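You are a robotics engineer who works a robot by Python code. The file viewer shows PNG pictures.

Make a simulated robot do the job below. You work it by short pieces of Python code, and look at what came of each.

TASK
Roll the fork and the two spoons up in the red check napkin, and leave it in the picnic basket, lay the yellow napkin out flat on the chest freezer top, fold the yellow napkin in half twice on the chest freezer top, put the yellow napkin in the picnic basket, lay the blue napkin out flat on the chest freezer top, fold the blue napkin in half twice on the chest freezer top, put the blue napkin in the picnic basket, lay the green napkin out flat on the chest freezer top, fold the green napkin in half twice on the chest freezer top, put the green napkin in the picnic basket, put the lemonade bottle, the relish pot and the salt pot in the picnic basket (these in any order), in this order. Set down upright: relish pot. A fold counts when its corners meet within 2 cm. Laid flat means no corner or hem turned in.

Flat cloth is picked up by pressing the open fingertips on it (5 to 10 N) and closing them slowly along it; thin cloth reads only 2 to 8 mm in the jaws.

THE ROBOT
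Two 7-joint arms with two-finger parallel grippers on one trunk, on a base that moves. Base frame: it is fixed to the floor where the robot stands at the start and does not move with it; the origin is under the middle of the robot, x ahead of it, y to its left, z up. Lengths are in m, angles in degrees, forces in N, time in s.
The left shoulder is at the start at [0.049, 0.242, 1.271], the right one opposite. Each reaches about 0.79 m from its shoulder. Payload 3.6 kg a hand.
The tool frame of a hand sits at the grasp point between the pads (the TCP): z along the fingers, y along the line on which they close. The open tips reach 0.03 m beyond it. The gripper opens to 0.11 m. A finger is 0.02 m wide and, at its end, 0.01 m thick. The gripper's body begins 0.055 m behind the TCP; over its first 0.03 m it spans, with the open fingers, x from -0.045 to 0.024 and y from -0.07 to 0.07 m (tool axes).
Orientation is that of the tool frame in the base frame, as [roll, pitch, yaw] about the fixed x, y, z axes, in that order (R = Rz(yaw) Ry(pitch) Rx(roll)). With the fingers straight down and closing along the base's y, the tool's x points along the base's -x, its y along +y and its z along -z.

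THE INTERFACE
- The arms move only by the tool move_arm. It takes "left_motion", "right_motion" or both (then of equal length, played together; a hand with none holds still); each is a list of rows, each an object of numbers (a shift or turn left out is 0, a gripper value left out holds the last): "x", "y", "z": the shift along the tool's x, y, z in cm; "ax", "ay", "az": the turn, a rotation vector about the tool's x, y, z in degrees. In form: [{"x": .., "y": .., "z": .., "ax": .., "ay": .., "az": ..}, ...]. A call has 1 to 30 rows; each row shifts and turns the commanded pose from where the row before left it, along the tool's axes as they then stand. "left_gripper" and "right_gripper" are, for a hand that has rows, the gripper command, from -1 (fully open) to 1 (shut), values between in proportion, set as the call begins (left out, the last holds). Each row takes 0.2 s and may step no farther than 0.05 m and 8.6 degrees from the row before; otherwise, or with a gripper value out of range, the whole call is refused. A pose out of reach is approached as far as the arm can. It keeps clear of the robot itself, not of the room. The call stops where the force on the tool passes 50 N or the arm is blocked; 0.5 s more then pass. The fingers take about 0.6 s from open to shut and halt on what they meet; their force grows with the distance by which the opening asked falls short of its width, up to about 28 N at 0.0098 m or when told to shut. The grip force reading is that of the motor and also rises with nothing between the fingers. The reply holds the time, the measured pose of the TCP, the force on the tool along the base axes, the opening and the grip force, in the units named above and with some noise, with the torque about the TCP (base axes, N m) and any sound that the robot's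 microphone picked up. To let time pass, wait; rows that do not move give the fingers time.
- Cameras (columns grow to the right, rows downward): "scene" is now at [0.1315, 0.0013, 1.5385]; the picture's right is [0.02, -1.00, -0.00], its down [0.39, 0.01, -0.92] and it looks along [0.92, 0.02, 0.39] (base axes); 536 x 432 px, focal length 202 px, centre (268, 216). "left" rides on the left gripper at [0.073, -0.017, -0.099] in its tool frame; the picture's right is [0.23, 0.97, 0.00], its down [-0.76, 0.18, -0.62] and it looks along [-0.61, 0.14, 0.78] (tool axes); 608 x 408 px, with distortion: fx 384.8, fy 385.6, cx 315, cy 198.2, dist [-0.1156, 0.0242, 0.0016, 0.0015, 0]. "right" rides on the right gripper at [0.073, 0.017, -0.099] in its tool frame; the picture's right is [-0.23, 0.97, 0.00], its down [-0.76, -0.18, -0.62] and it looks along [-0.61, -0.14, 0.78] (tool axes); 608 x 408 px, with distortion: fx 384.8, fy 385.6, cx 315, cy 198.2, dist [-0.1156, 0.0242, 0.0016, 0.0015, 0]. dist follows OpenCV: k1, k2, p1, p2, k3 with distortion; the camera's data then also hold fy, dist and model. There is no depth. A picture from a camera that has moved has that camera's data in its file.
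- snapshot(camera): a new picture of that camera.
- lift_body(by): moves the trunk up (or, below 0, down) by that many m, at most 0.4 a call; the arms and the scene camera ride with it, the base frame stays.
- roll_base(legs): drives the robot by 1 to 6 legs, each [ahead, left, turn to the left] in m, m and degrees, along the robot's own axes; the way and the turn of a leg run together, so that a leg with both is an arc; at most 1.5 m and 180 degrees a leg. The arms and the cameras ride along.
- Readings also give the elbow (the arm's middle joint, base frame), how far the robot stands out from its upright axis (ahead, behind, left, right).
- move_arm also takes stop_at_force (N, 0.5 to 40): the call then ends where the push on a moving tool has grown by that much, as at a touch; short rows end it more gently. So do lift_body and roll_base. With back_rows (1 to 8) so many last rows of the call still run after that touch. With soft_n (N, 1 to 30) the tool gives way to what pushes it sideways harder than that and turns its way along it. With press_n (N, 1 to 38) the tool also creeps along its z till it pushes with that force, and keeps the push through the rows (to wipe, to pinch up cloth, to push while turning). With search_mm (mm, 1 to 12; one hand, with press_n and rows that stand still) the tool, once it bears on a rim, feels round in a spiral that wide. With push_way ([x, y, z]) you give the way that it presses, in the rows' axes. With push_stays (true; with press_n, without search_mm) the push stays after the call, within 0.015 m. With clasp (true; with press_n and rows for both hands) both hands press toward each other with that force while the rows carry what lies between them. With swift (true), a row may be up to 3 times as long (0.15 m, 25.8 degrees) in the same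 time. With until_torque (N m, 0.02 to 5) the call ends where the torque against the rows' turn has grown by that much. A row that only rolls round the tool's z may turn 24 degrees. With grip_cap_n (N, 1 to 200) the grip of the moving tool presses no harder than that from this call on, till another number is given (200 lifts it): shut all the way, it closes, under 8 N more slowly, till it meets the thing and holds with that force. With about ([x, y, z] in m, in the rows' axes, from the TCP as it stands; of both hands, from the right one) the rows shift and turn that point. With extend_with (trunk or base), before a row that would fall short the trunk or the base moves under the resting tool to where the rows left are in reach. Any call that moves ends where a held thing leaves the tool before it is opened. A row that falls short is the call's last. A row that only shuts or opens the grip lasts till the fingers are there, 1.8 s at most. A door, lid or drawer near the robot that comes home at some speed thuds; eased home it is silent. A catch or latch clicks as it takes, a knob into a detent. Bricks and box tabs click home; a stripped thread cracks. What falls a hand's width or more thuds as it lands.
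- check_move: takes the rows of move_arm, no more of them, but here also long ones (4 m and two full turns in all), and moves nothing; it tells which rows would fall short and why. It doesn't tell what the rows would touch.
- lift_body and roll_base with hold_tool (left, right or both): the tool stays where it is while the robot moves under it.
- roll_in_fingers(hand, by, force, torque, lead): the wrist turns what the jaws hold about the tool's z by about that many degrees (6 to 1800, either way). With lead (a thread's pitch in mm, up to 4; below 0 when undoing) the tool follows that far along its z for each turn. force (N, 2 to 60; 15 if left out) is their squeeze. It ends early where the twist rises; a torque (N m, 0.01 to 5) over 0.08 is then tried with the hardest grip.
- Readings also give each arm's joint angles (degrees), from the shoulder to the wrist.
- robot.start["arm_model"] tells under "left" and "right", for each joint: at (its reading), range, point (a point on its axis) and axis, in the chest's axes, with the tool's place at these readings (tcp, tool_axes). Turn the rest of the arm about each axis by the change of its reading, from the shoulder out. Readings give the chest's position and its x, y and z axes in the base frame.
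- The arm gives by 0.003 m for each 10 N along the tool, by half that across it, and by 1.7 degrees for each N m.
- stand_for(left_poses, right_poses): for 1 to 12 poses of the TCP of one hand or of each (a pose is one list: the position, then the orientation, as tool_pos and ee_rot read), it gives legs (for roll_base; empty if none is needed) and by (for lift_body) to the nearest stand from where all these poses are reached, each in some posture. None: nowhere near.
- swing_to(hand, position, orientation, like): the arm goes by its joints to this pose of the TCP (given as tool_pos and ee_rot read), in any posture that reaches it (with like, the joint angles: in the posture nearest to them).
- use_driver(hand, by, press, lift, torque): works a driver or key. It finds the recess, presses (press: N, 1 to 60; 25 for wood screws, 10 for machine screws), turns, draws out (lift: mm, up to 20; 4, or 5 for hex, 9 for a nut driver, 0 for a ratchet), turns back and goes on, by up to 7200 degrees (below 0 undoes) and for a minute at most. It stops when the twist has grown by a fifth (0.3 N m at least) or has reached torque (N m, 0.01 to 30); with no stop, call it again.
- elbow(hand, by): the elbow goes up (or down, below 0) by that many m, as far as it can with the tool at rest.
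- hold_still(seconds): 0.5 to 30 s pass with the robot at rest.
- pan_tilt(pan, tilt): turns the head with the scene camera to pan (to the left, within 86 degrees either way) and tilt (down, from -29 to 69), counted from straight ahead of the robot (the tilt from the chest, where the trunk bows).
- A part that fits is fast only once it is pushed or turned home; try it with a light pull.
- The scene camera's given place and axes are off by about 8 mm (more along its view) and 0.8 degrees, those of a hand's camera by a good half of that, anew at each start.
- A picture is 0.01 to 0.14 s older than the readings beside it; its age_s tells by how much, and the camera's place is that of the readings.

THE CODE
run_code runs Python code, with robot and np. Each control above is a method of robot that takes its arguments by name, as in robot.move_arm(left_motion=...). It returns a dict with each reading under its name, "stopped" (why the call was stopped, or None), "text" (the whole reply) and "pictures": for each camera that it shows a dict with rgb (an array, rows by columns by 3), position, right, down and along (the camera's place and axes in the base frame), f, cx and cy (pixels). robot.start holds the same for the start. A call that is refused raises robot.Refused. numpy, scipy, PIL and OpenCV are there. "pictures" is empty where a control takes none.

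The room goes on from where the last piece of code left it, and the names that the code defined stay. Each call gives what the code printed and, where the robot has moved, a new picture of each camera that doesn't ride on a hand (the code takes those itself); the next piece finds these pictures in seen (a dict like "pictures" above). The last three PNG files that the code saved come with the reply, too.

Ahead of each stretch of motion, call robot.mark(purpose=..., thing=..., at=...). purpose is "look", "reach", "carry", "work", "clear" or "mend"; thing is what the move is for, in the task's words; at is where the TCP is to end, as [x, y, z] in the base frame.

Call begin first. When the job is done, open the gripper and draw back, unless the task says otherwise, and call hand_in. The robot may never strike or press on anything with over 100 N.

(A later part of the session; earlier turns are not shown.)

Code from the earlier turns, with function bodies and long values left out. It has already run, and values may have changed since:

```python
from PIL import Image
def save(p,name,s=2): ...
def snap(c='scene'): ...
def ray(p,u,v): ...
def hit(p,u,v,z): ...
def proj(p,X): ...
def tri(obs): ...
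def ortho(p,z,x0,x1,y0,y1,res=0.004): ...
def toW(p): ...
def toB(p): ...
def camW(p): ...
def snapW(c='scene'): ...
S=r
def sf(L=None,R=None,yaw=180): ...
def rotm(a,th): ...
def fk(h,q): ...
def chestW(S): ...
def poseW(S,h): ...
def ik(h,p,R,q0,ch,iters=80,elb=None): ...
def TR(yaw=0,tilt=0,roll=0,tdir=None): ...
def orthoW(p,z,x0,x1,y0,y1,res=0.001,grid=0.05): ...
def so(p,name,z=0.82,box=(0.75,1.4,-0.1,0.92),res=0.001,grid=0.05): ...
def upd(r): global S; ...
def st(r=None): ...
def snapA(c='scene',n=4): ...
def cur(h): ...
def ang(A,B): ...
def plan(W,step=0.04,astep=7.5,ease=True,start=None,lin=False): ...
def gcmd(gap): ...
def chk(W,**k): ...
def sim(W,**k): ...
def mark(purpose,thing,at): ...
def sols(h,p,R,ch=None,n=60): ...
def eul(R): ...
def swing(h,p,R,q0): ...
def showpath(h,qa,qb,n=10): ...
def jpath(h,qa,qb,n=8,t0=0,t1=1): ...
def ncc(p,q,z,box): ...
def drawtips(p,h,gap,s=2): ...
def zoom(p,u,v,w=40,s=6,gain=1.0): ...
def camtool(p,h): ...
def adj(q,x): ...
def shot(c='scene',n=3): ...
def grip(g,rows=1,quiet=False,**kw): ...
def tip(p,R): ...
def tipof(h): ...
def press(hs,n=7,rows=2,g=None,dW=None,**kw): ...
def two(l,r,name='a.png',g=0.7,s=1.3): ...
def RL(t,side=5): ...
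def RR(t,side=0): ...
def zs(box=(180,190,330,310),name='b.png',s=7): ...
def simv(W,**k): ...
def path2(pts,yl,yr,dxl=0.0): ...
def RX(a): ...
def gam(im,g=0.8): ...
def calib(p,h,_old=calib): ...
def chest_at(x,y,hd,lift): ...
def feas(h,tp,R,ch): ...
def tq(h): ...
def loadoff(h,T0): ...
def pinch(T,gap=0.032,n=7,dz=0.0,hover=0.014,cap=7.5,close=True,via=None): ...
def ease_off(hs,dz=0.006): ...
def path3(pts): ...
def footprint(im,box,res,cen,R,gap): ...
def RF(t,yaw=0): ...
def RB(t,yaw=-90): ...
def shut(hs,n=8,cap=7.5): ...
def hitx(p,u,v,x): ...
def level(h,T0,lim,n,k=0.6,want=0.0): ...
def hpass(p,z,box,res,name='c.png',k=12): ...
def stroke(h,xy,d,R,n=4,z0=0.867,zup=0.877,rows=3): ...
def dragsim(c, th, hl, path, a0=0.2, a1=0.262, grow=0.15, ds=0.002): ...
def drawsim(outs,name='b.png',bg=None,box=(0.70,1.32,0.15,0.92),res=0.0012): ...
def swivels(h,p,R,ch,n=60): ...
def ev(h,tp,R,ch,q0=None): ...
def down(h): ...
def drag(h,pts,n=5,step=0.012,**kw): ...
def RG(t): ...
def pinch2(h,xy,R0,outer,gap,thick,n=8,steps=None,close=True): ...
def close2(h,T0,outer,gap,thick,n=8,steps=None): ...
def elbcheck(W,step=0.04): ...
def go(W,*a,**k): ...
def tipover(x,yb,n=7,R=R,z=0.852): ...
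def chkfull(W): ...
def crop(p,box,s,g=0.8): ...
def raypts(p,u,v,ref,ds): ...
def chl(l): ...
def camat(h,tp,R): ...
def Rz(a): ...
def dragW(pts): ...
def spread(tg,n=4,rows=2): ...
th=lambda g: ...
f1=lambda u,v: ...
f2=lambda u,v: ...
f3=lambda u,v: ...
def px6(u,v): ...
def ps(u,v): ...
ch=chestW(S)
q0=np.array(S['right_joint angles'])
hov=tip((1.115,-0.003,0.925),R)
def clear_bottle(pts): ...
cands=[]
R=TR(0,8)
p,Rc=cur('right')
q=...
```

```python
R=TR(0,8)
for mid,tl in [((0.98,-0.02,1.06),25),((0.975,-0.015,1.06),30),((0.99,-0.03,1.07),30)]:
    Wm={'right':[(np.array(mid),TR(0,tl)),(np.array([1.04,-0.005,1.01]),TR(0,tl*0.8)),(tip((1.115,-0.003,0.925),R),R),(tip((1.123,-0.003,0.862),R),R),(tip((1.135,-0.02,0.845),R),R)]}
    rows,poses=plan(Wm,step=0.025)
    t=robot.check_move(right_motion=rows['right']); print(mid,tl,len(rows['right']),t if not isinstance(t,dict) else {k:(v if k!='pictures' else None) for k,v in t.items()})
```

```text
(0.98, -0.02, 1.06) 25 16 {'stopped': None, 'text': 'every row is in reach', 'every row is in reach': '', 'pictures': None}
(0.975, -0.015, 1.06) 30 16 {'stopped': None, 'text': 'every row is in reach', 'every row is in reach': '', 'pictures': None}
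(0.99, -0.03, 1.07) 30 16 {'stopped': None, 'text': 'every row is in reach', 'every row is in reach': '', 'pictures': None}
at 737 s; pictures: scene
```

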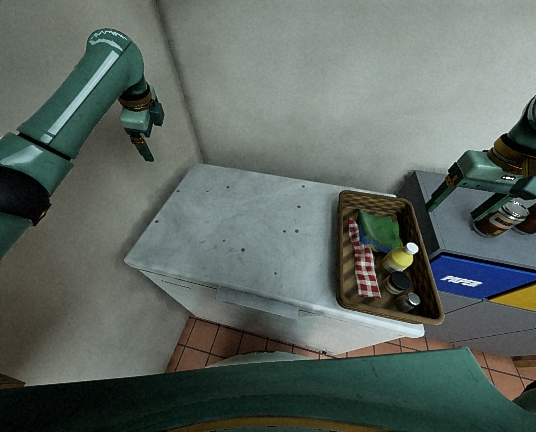

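```python
R=TR(0,8)
mark('mend','green napkin',tip((1.121,-0.003,0.895),R))
Wm={'right':[(np.array((0.978,-0.017,1.06)),TR(0,28)),(np.array([1.04,-0.005,1.01]),TR(0,22)),(tip((1.112,-0.003,0.93),R),R),(tip((1.120,-0.003,0.897),R),R)]}
rows,poses=plan(Wm,step=0.025); t=robot.check_move(right_motion=rows['right'])['text']; print(t)
if t.startswith('every'):
    go(Wm,grip={'right':0.038},step=0.025,hold=1,stop_at_force=None) if False else go(Wm,grip={'right':0.038},step=0.025,hold=1)
    rm=shot('right',8); crop(rm,(100,0,560,320),3,0.55).save('b.png')
    bx=(1.04,1.17,-0.06,0.07); a=footprint(orthoW(rm,0.866,*bx,0.00016,0.02),bx,0.00016,(1.123,-0.003),R,0.038); Image.fromarray((255*(a/255.)**0.55).astype(np.uint8)).save('a.png')
```

```text
every row is in reach
t 740.7 stopped None | base [0.4864 0.2987] 17.6 chest [0.5043 0.3038 1.3016] pitch 3.7 out [0.71, 0.32, 0.42, 0.53]
  left [1.0119 0.7353 1.1589] z [ 0.25  0.29 -0.92] y [0.93 0.21 0.31] F [ 0.6  0.4 -0.2] gap 0.1096 g 0.1 elb [0.7  0.72 1.24] q [  78   23  -50   66   86 -128  -21]
  right [ 1.1162 -0.0026  0.9256] z [ 0.14 -0.   -0.99] y [-0.    1.   -0.01] F [-0.3  0.2 -0.5] gap 0.0384 g 0.1 elb [ 0.81 -0.07  1.13] q [  40   45  -29   66   79 -100   50]
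at 741 s; pictures: scene, b.png, a.png
```

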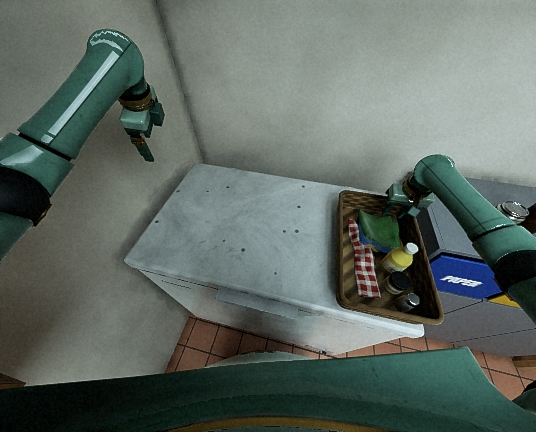

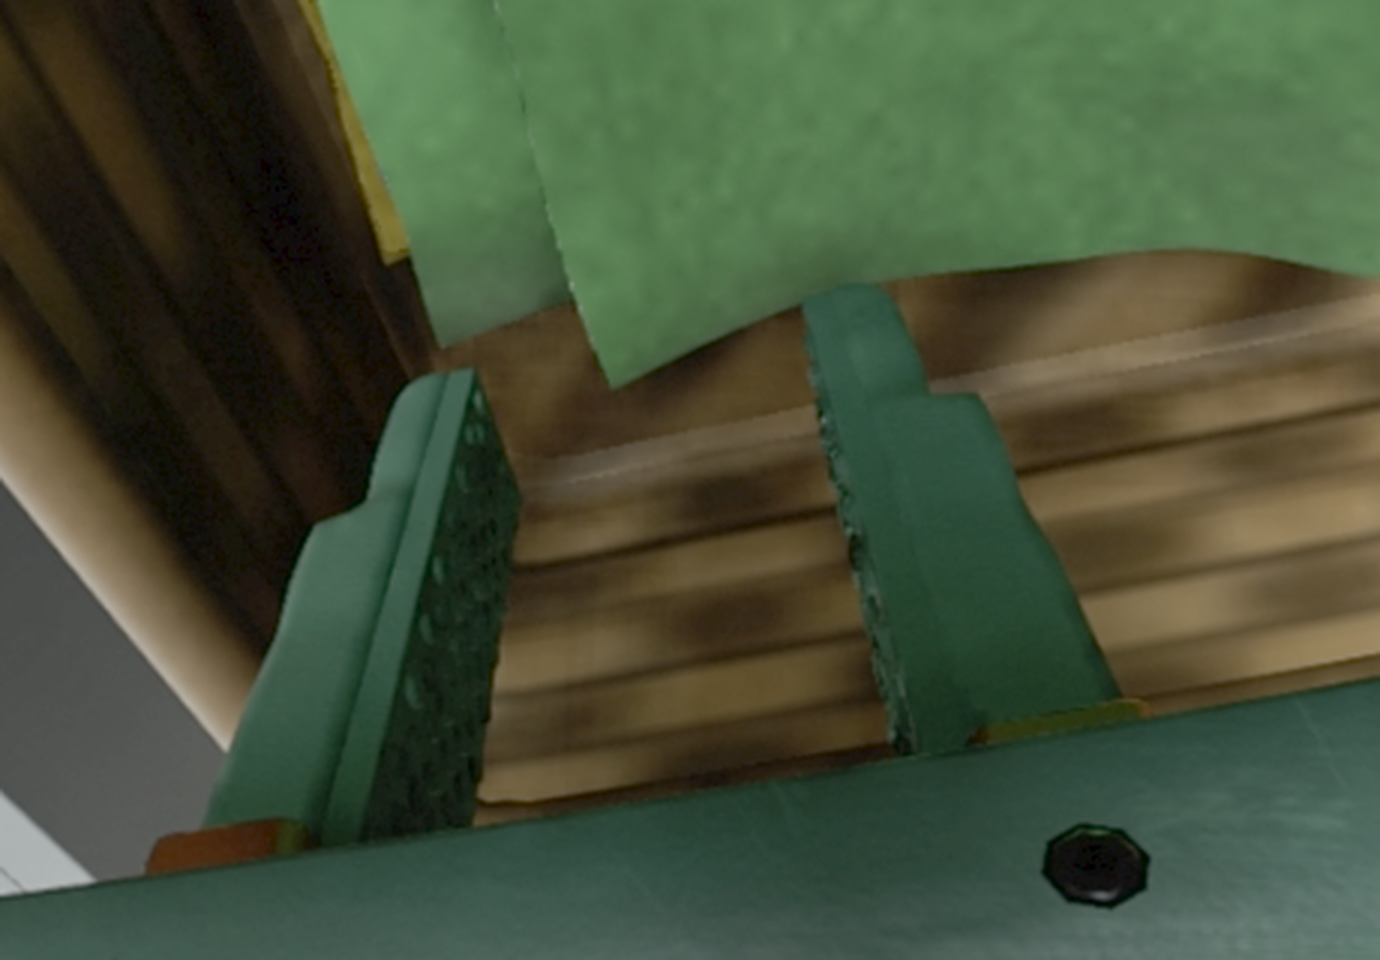

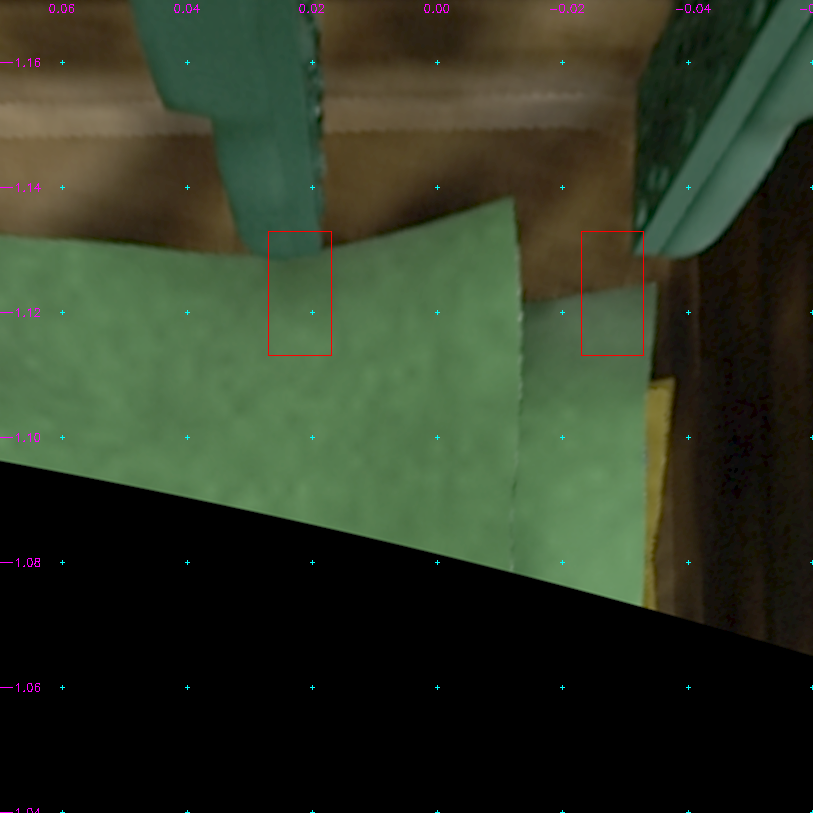

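```python
Rm=TR(-10,4); cen=(1.1235,-0.0082)
mark('mend','green napkin',tip((*cen,0.862),Rm))
Wm={'right':[(tip((1.123,-0.0075,0.880),Rm),Rm),(tip((*cen,0.869),Rm),Rm)]}
t=chkfull({'right':Wm['right']+[(tip((cen[0],cen[1]-0.01,0.852),Rm),Rm)]}); print(t)
if t.startswith('every'):
    go(Wm,step=0.012,hold=1,quiet=True)
    T0={'right':tq('right')}; print(tipof('right'),T0)
    rm1=shot('right',4); crop(rm1,(100,0,560,320),3,0.55).save('a.png')
    press(['right'],4,rows=4,push_way=down('right'))
    print(loadoff('right',T0)); st()
    rm2=shot('right',4); crop(rm2,(100,0,560,320),3,0.55).save('b.png')
```

```text
every row is in reach
[ 1.1236 -0.0081  0.8691] {'right': (array([0.0329, 0.0009, 0.0178]), array([-0.0563,  0.4389,  0.307 ]))}
press [('right', array([ 1.1234, -0.0086,  0.8634]), array([-0.3,  0.2,  0.6]), 0.0384, 0.1)] None 743.0
(np.float64(0.03153043032156554), np.float64(-0.9295113201729663))
t 743.0 stopped None | base [0.4864 0.2987] 17.6 chest [0.5042 0.3038 1.3016] pitch 3.7 out [0.71, 0.32, 0.42, 0.54]
  left [1.0118 0.7353 1.1589] z [ 0.25  0.29 -0.92] y [0.93 0.21 0.31] F [ 0.4  0.3 -0.3] gap 0.1096 g 0.1 elb [0.7  0.72 1.24] q [  78   23  -50   66   86 -128  -21]
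  right [ 1.1213 -0.0084  0.8933] z [ 0.07 -0.01 -1.  ] y [0.18 0.98 0.01] F [-0.3  0.2  0.6] gap 0.0384 g 0.1 elb [ 0.82 -0.05  1.13] q [ 44  40 -30  53  77 -97  53]
at 743 s; pictures: scene, a.png, b.png
```

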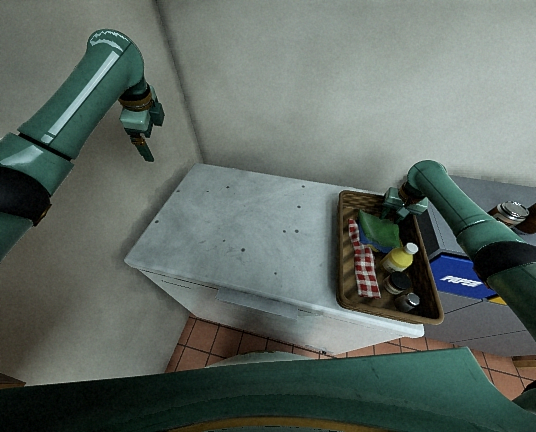

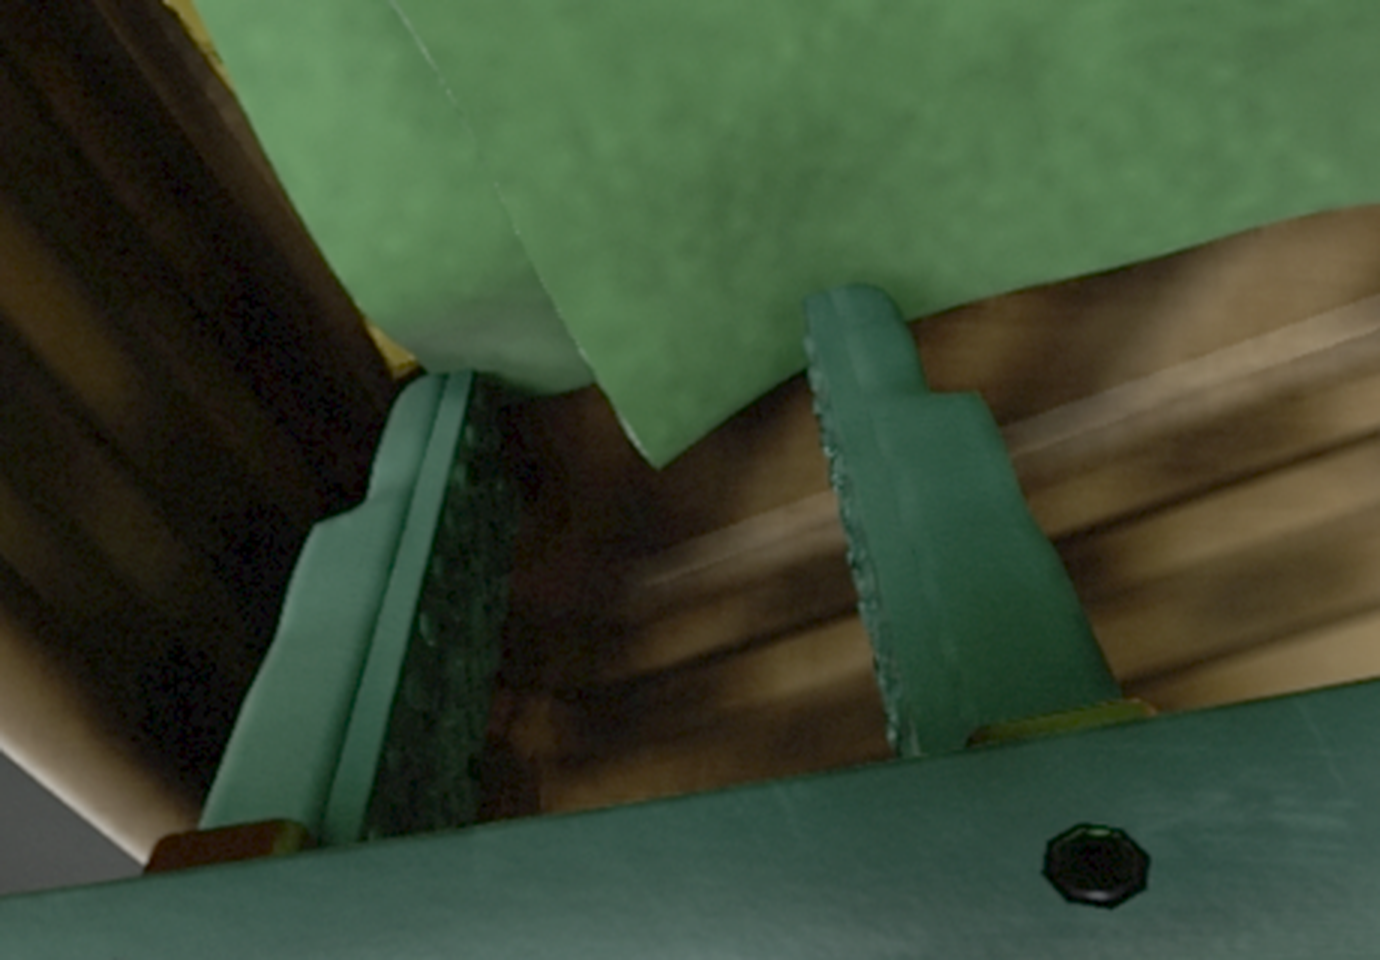

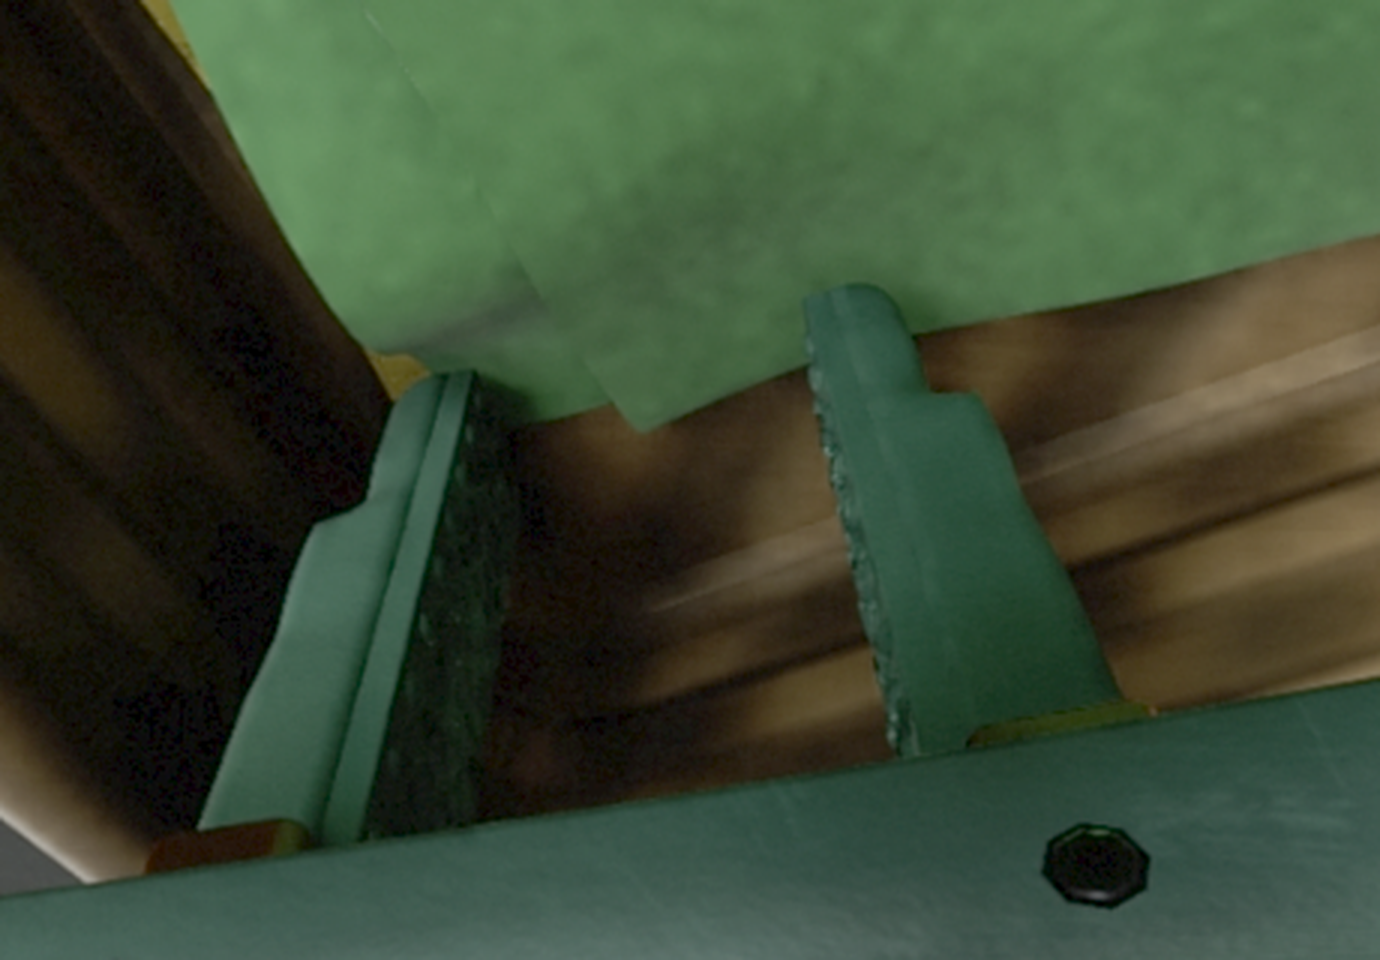

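```python
mark('mend','green napkin',tip((1.122,-0.016,0.861),Rm))
press(['right'],4,rows=3,push_way=down('right')); print(loadoff('right',T0))
rm2=shot('right',4); crop(rm2,(100,0,560,320),3,0.55).save('a.png')
g0=S['right_finger_gap']
for g in (0.032,):
    upd(robot.move_arm(right_motion=[{'y':float(-(g0-g)/2*100)},{'x':0.0}],right_gripper=gcmd(g),press_n=4,grip_cap_n=15))
    print('g',S['right_finger_gap'],tipof('right'),loadoff('right',T0),S['stopped']); g0=S['right_finger_gap']
rm3=shot('right',4); crop(rm3,(100,0,560,320),3,0.55).save('b.png')
```

```text
press [('right', array([ 1.1236, -0.0087,  0.8622]), array([ 1. , -0.4,  3.5]), 0.0378, 0.8)] None 744.4
(np.float64(-0.008988689051513737), np.float64(-3.719257810324661))
g 0.0298 [ 1.1236 -0.0107  0.8622] (np.float64(-0.013101899151549344), np.float64(-5.3091592564489964)) None
at 745 s; pictures: scene, a.png, b.png
```

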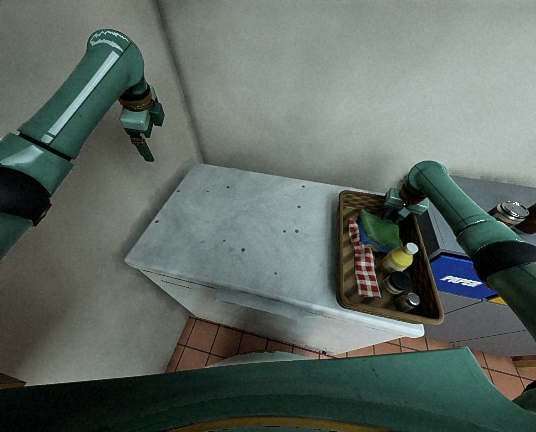

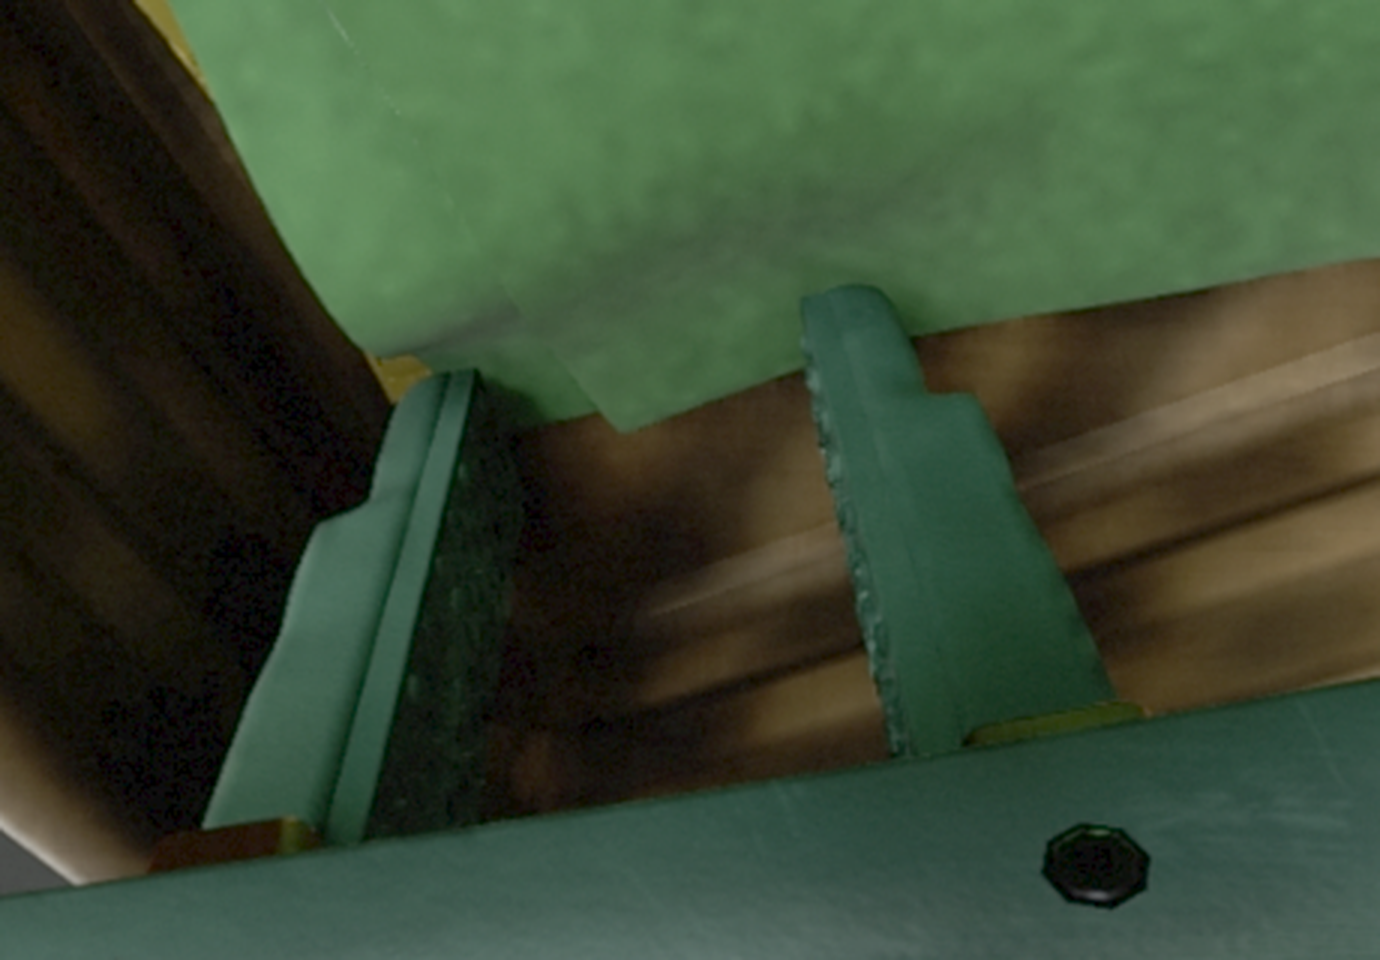

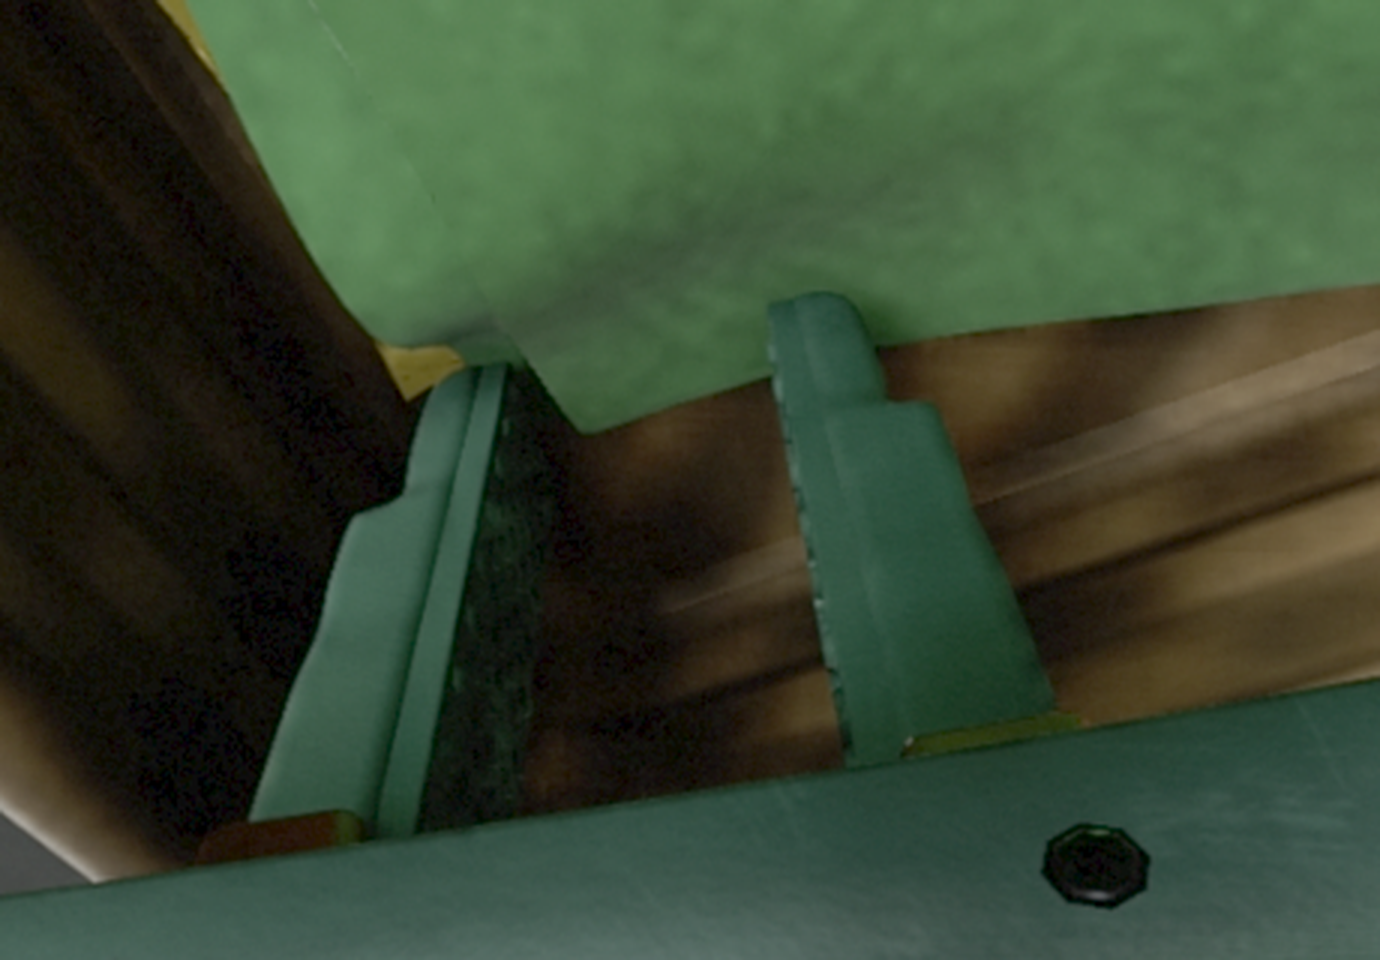

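```python
g=S['right_finger_gap']-0.003
upd(robot.move_arm(right_motion=[{'y':-0.17},{'x':0.0}],right_gripper=gcmd(g),press_n=4,grip_cap_n=15))
print('g',S['right_finger_gap'],tipof('right'),loadoff('right',T0),S['stopped'])
rm4=shot('right',4); crop(rm4,(100,0,560,320),3,0.55).save('a.png')
```

```text
g 0.0267 [ 1.1231 -0.012   0.8623] (np.float64(-0.017771839364607023), np.float64(-4.0343336485227805)) None
at 746 s; pictures: scene, a.png
```

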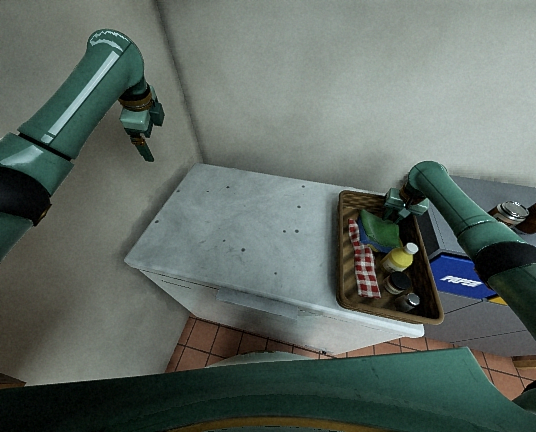

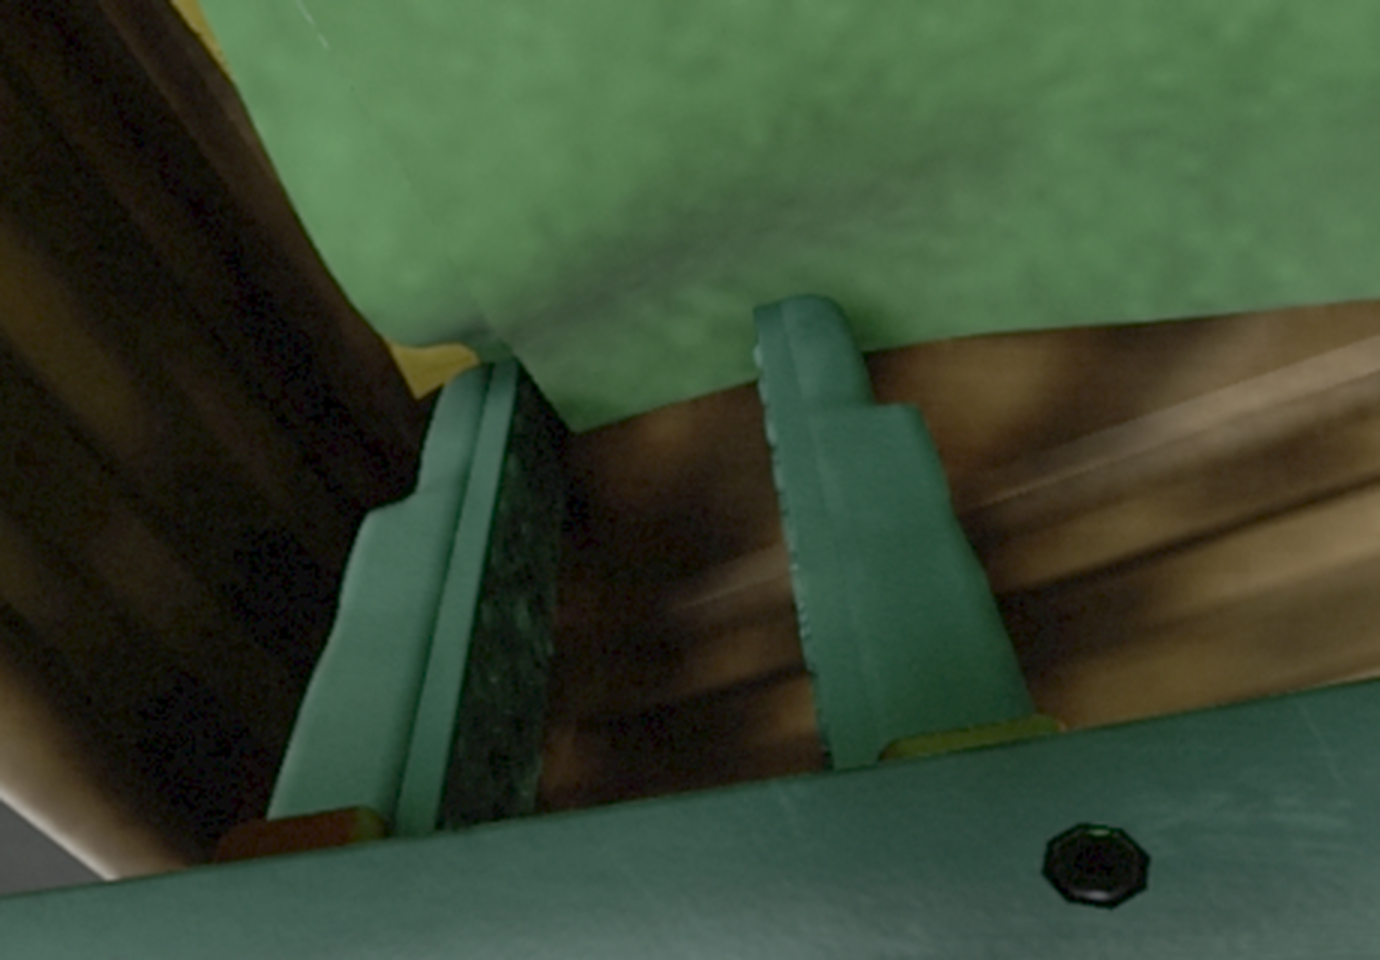

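```python
p,R=cur('right')
mark('clear','green napkin',p+[-0.01,0.003,0.05])
go({'right':[(p+np.array([0,0,0.015]),R),(p+np.array([-0.012,0.003,0.05]),TR(-5,4))]},step=0.012,hold=3)
rm5=shot('right',8); crop(rm5,(100,0,560,320),3,0.55).save('b.png')
bx=(1.04,1.17,-0.06,0.07); a=orthoW(rm5,0.866,*bx,0.00016,0.02); Image.fromarray((255*(a/255.)**0.55).astype(np.uint8)).save('a.png')
qs2=shot('scene',12); crop(qs2,(350,200,415,262),16,0.7).save('c.png')
```

```text
t 747.9 stopped None | base [0.4864 0.2987] 17.6 chest [0.5042 0.3035 1.3013] pitch 3.7 out [0.71, 0.32, 0.42, 0.54]
  left [1.0119 0.7353 1.1589] z [ 0.25  0.29 -0.92] y [0.93 0.21 0.31] F [ 0.5  0.4 -0.6] gap 0.1096 g 0.0 elb [0.7  0.72 1.24] q [  78   23  -50   66   86 -128  -21]
  right [ 1.1081 -0.0101  0.9405] z [ 0.07 -0.01 -1.  ] y [ 0.08  1.   -0.  ] F [-0.   0.1 -0.5] gap 0.0269 g 0.1 elb [ 0.81 -0.08  1.14] q [  42   46  -28   66   85 -108   57]
at 748 s; pictures: scene, b.png, a.png, c.png
```

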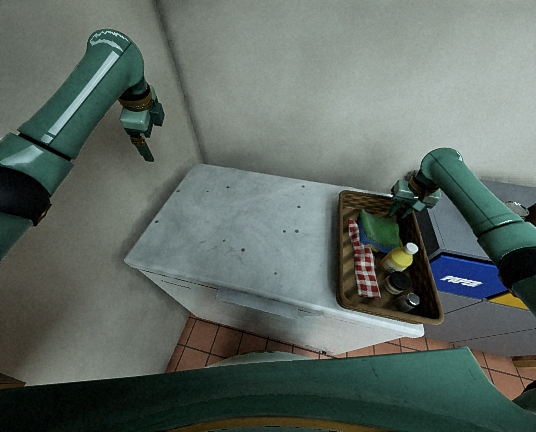

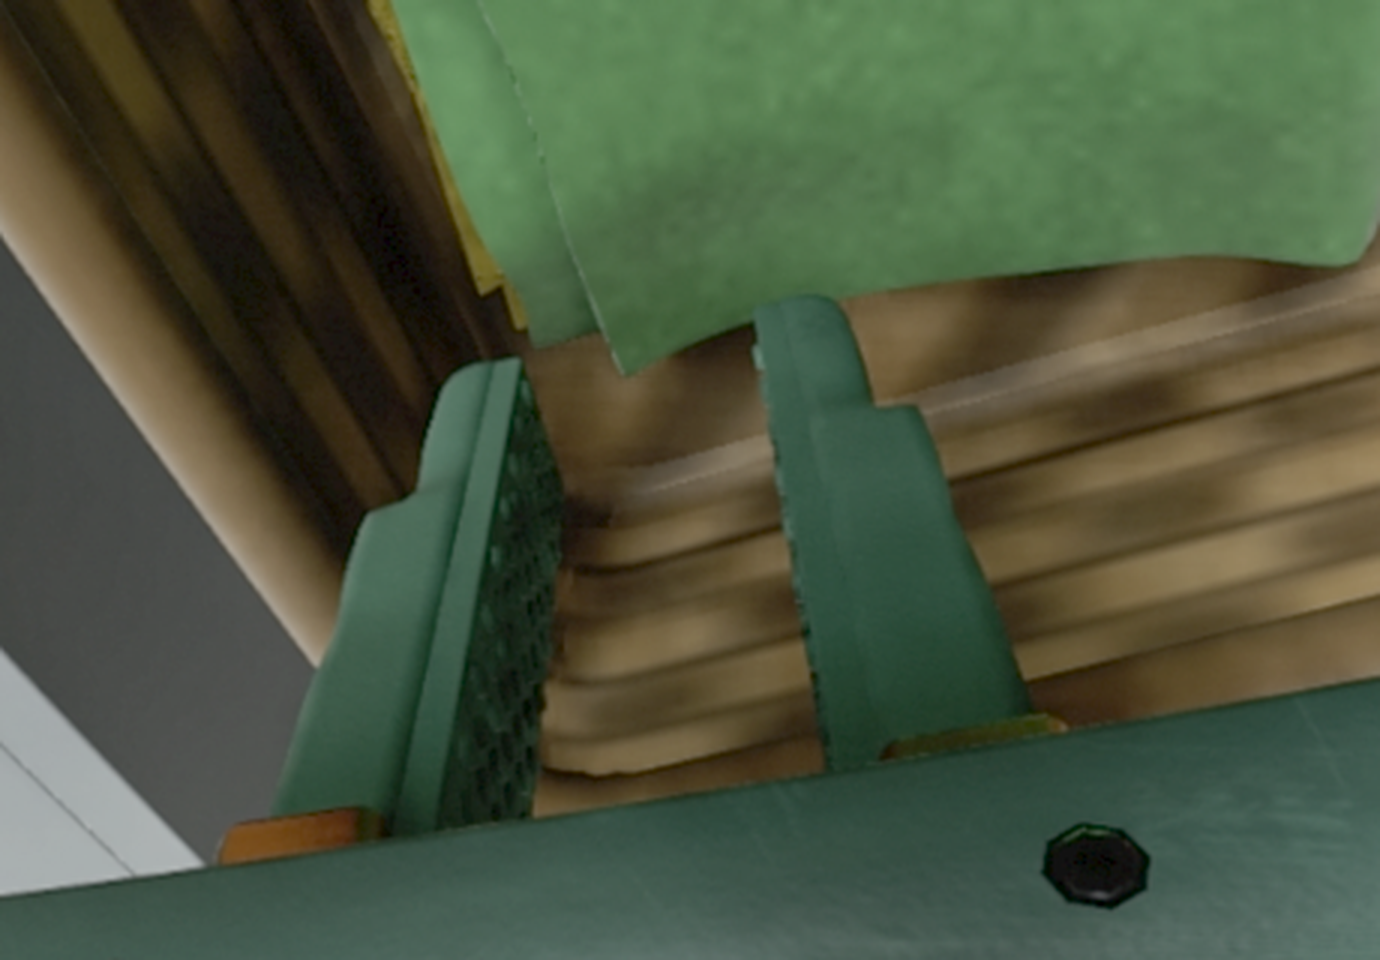

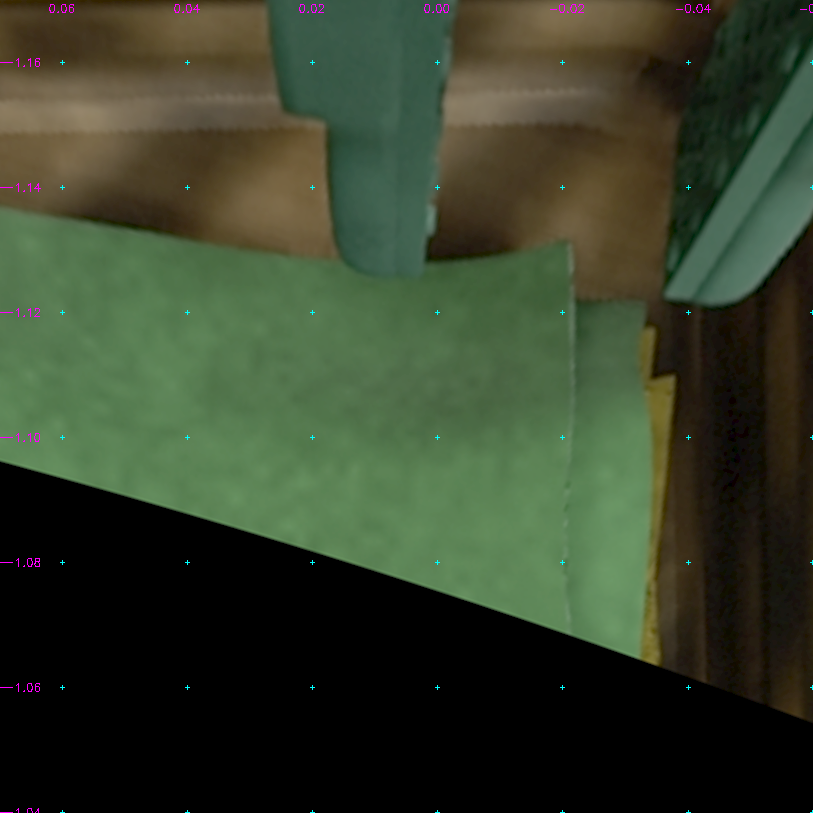

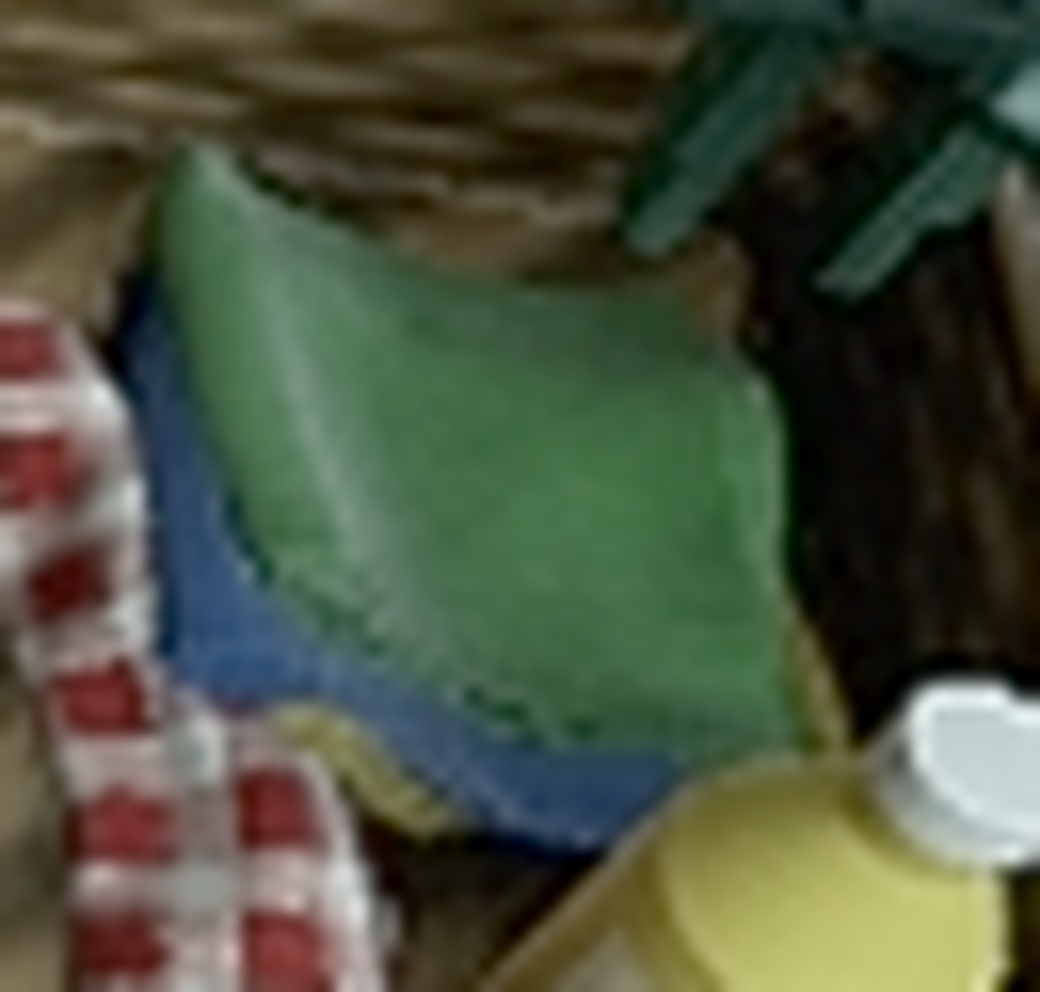

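```python
p,R=cur('right')
end=np.array([0.985,0.01,1.12])
mark('clear','green napkin',end)
W1={'right':[(np.array([1.09,0.0,1.0]),TR(0,3))]}
W2={'right':[(np.array([1.04,0.005,1.07]),TR(0,0)),(end,TR(0,0))]}
t=chkfull({'right':W1['right']+W2['right']}); print(t); simv({'right':W1['right']+W2['right']})
if t.startswith('every'):
    go(W1,step=0.03,quiet=True)
    go(W2,grip={'right':0.11},step=0.035,hold=2)
    qr2=shot('right',12); qs3=shot('scene',12)
    crop(qr2,(255,0,505,200),6,0.7).save('b.png')
    bx=(0.93,1.19,-0.09,0.17); a=orthoW(qr2,0.875,*bx,0.0003,0.02); Image.fromarray((255*(a/255.)**0.6).astype(np.uint8)).save('a.png')
    crop(qs3,(325,180,455,330),7,0.75).save('c.png')
```

```text
every row is in reach
right err 0.0 q [  47.   72.  -32.  109.  131. -134.   96.] elb [ 0.77 -0.17  1.24] maxY -0.082 minZ 1.142 margin j6 30
t 750.8 stopped None | base [0.4864 0.2987] 17.6 chest [0.5043 0.3035 1.3013] pitch 3.7 out [0.71, 0.32, 0.42, 0.61]
  left [1.012  0.7352 1.1588] z [ 0.25  0.29 -0.92] y [0.93 0.21 0.31] F [ 0.4  0.3 -0.6] gap 0.1096 g 0.1 elb [0.7  0.72 1.24] q [  78   23  -50   66   86 -128  -21]
  right [0.9847 0.0096 1.1193] z [ 0.01  0.   -1.  ] y [0. 1. 0.] F [ 0.3  0.1 -0.5] gap 0.1096 g 0.0 elb [ 0.77 -0.17  1.24] q [  49   74  -35  110  130 -130   94]
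at 751 s; pictures: scene, b.png, a.png, c.png
```

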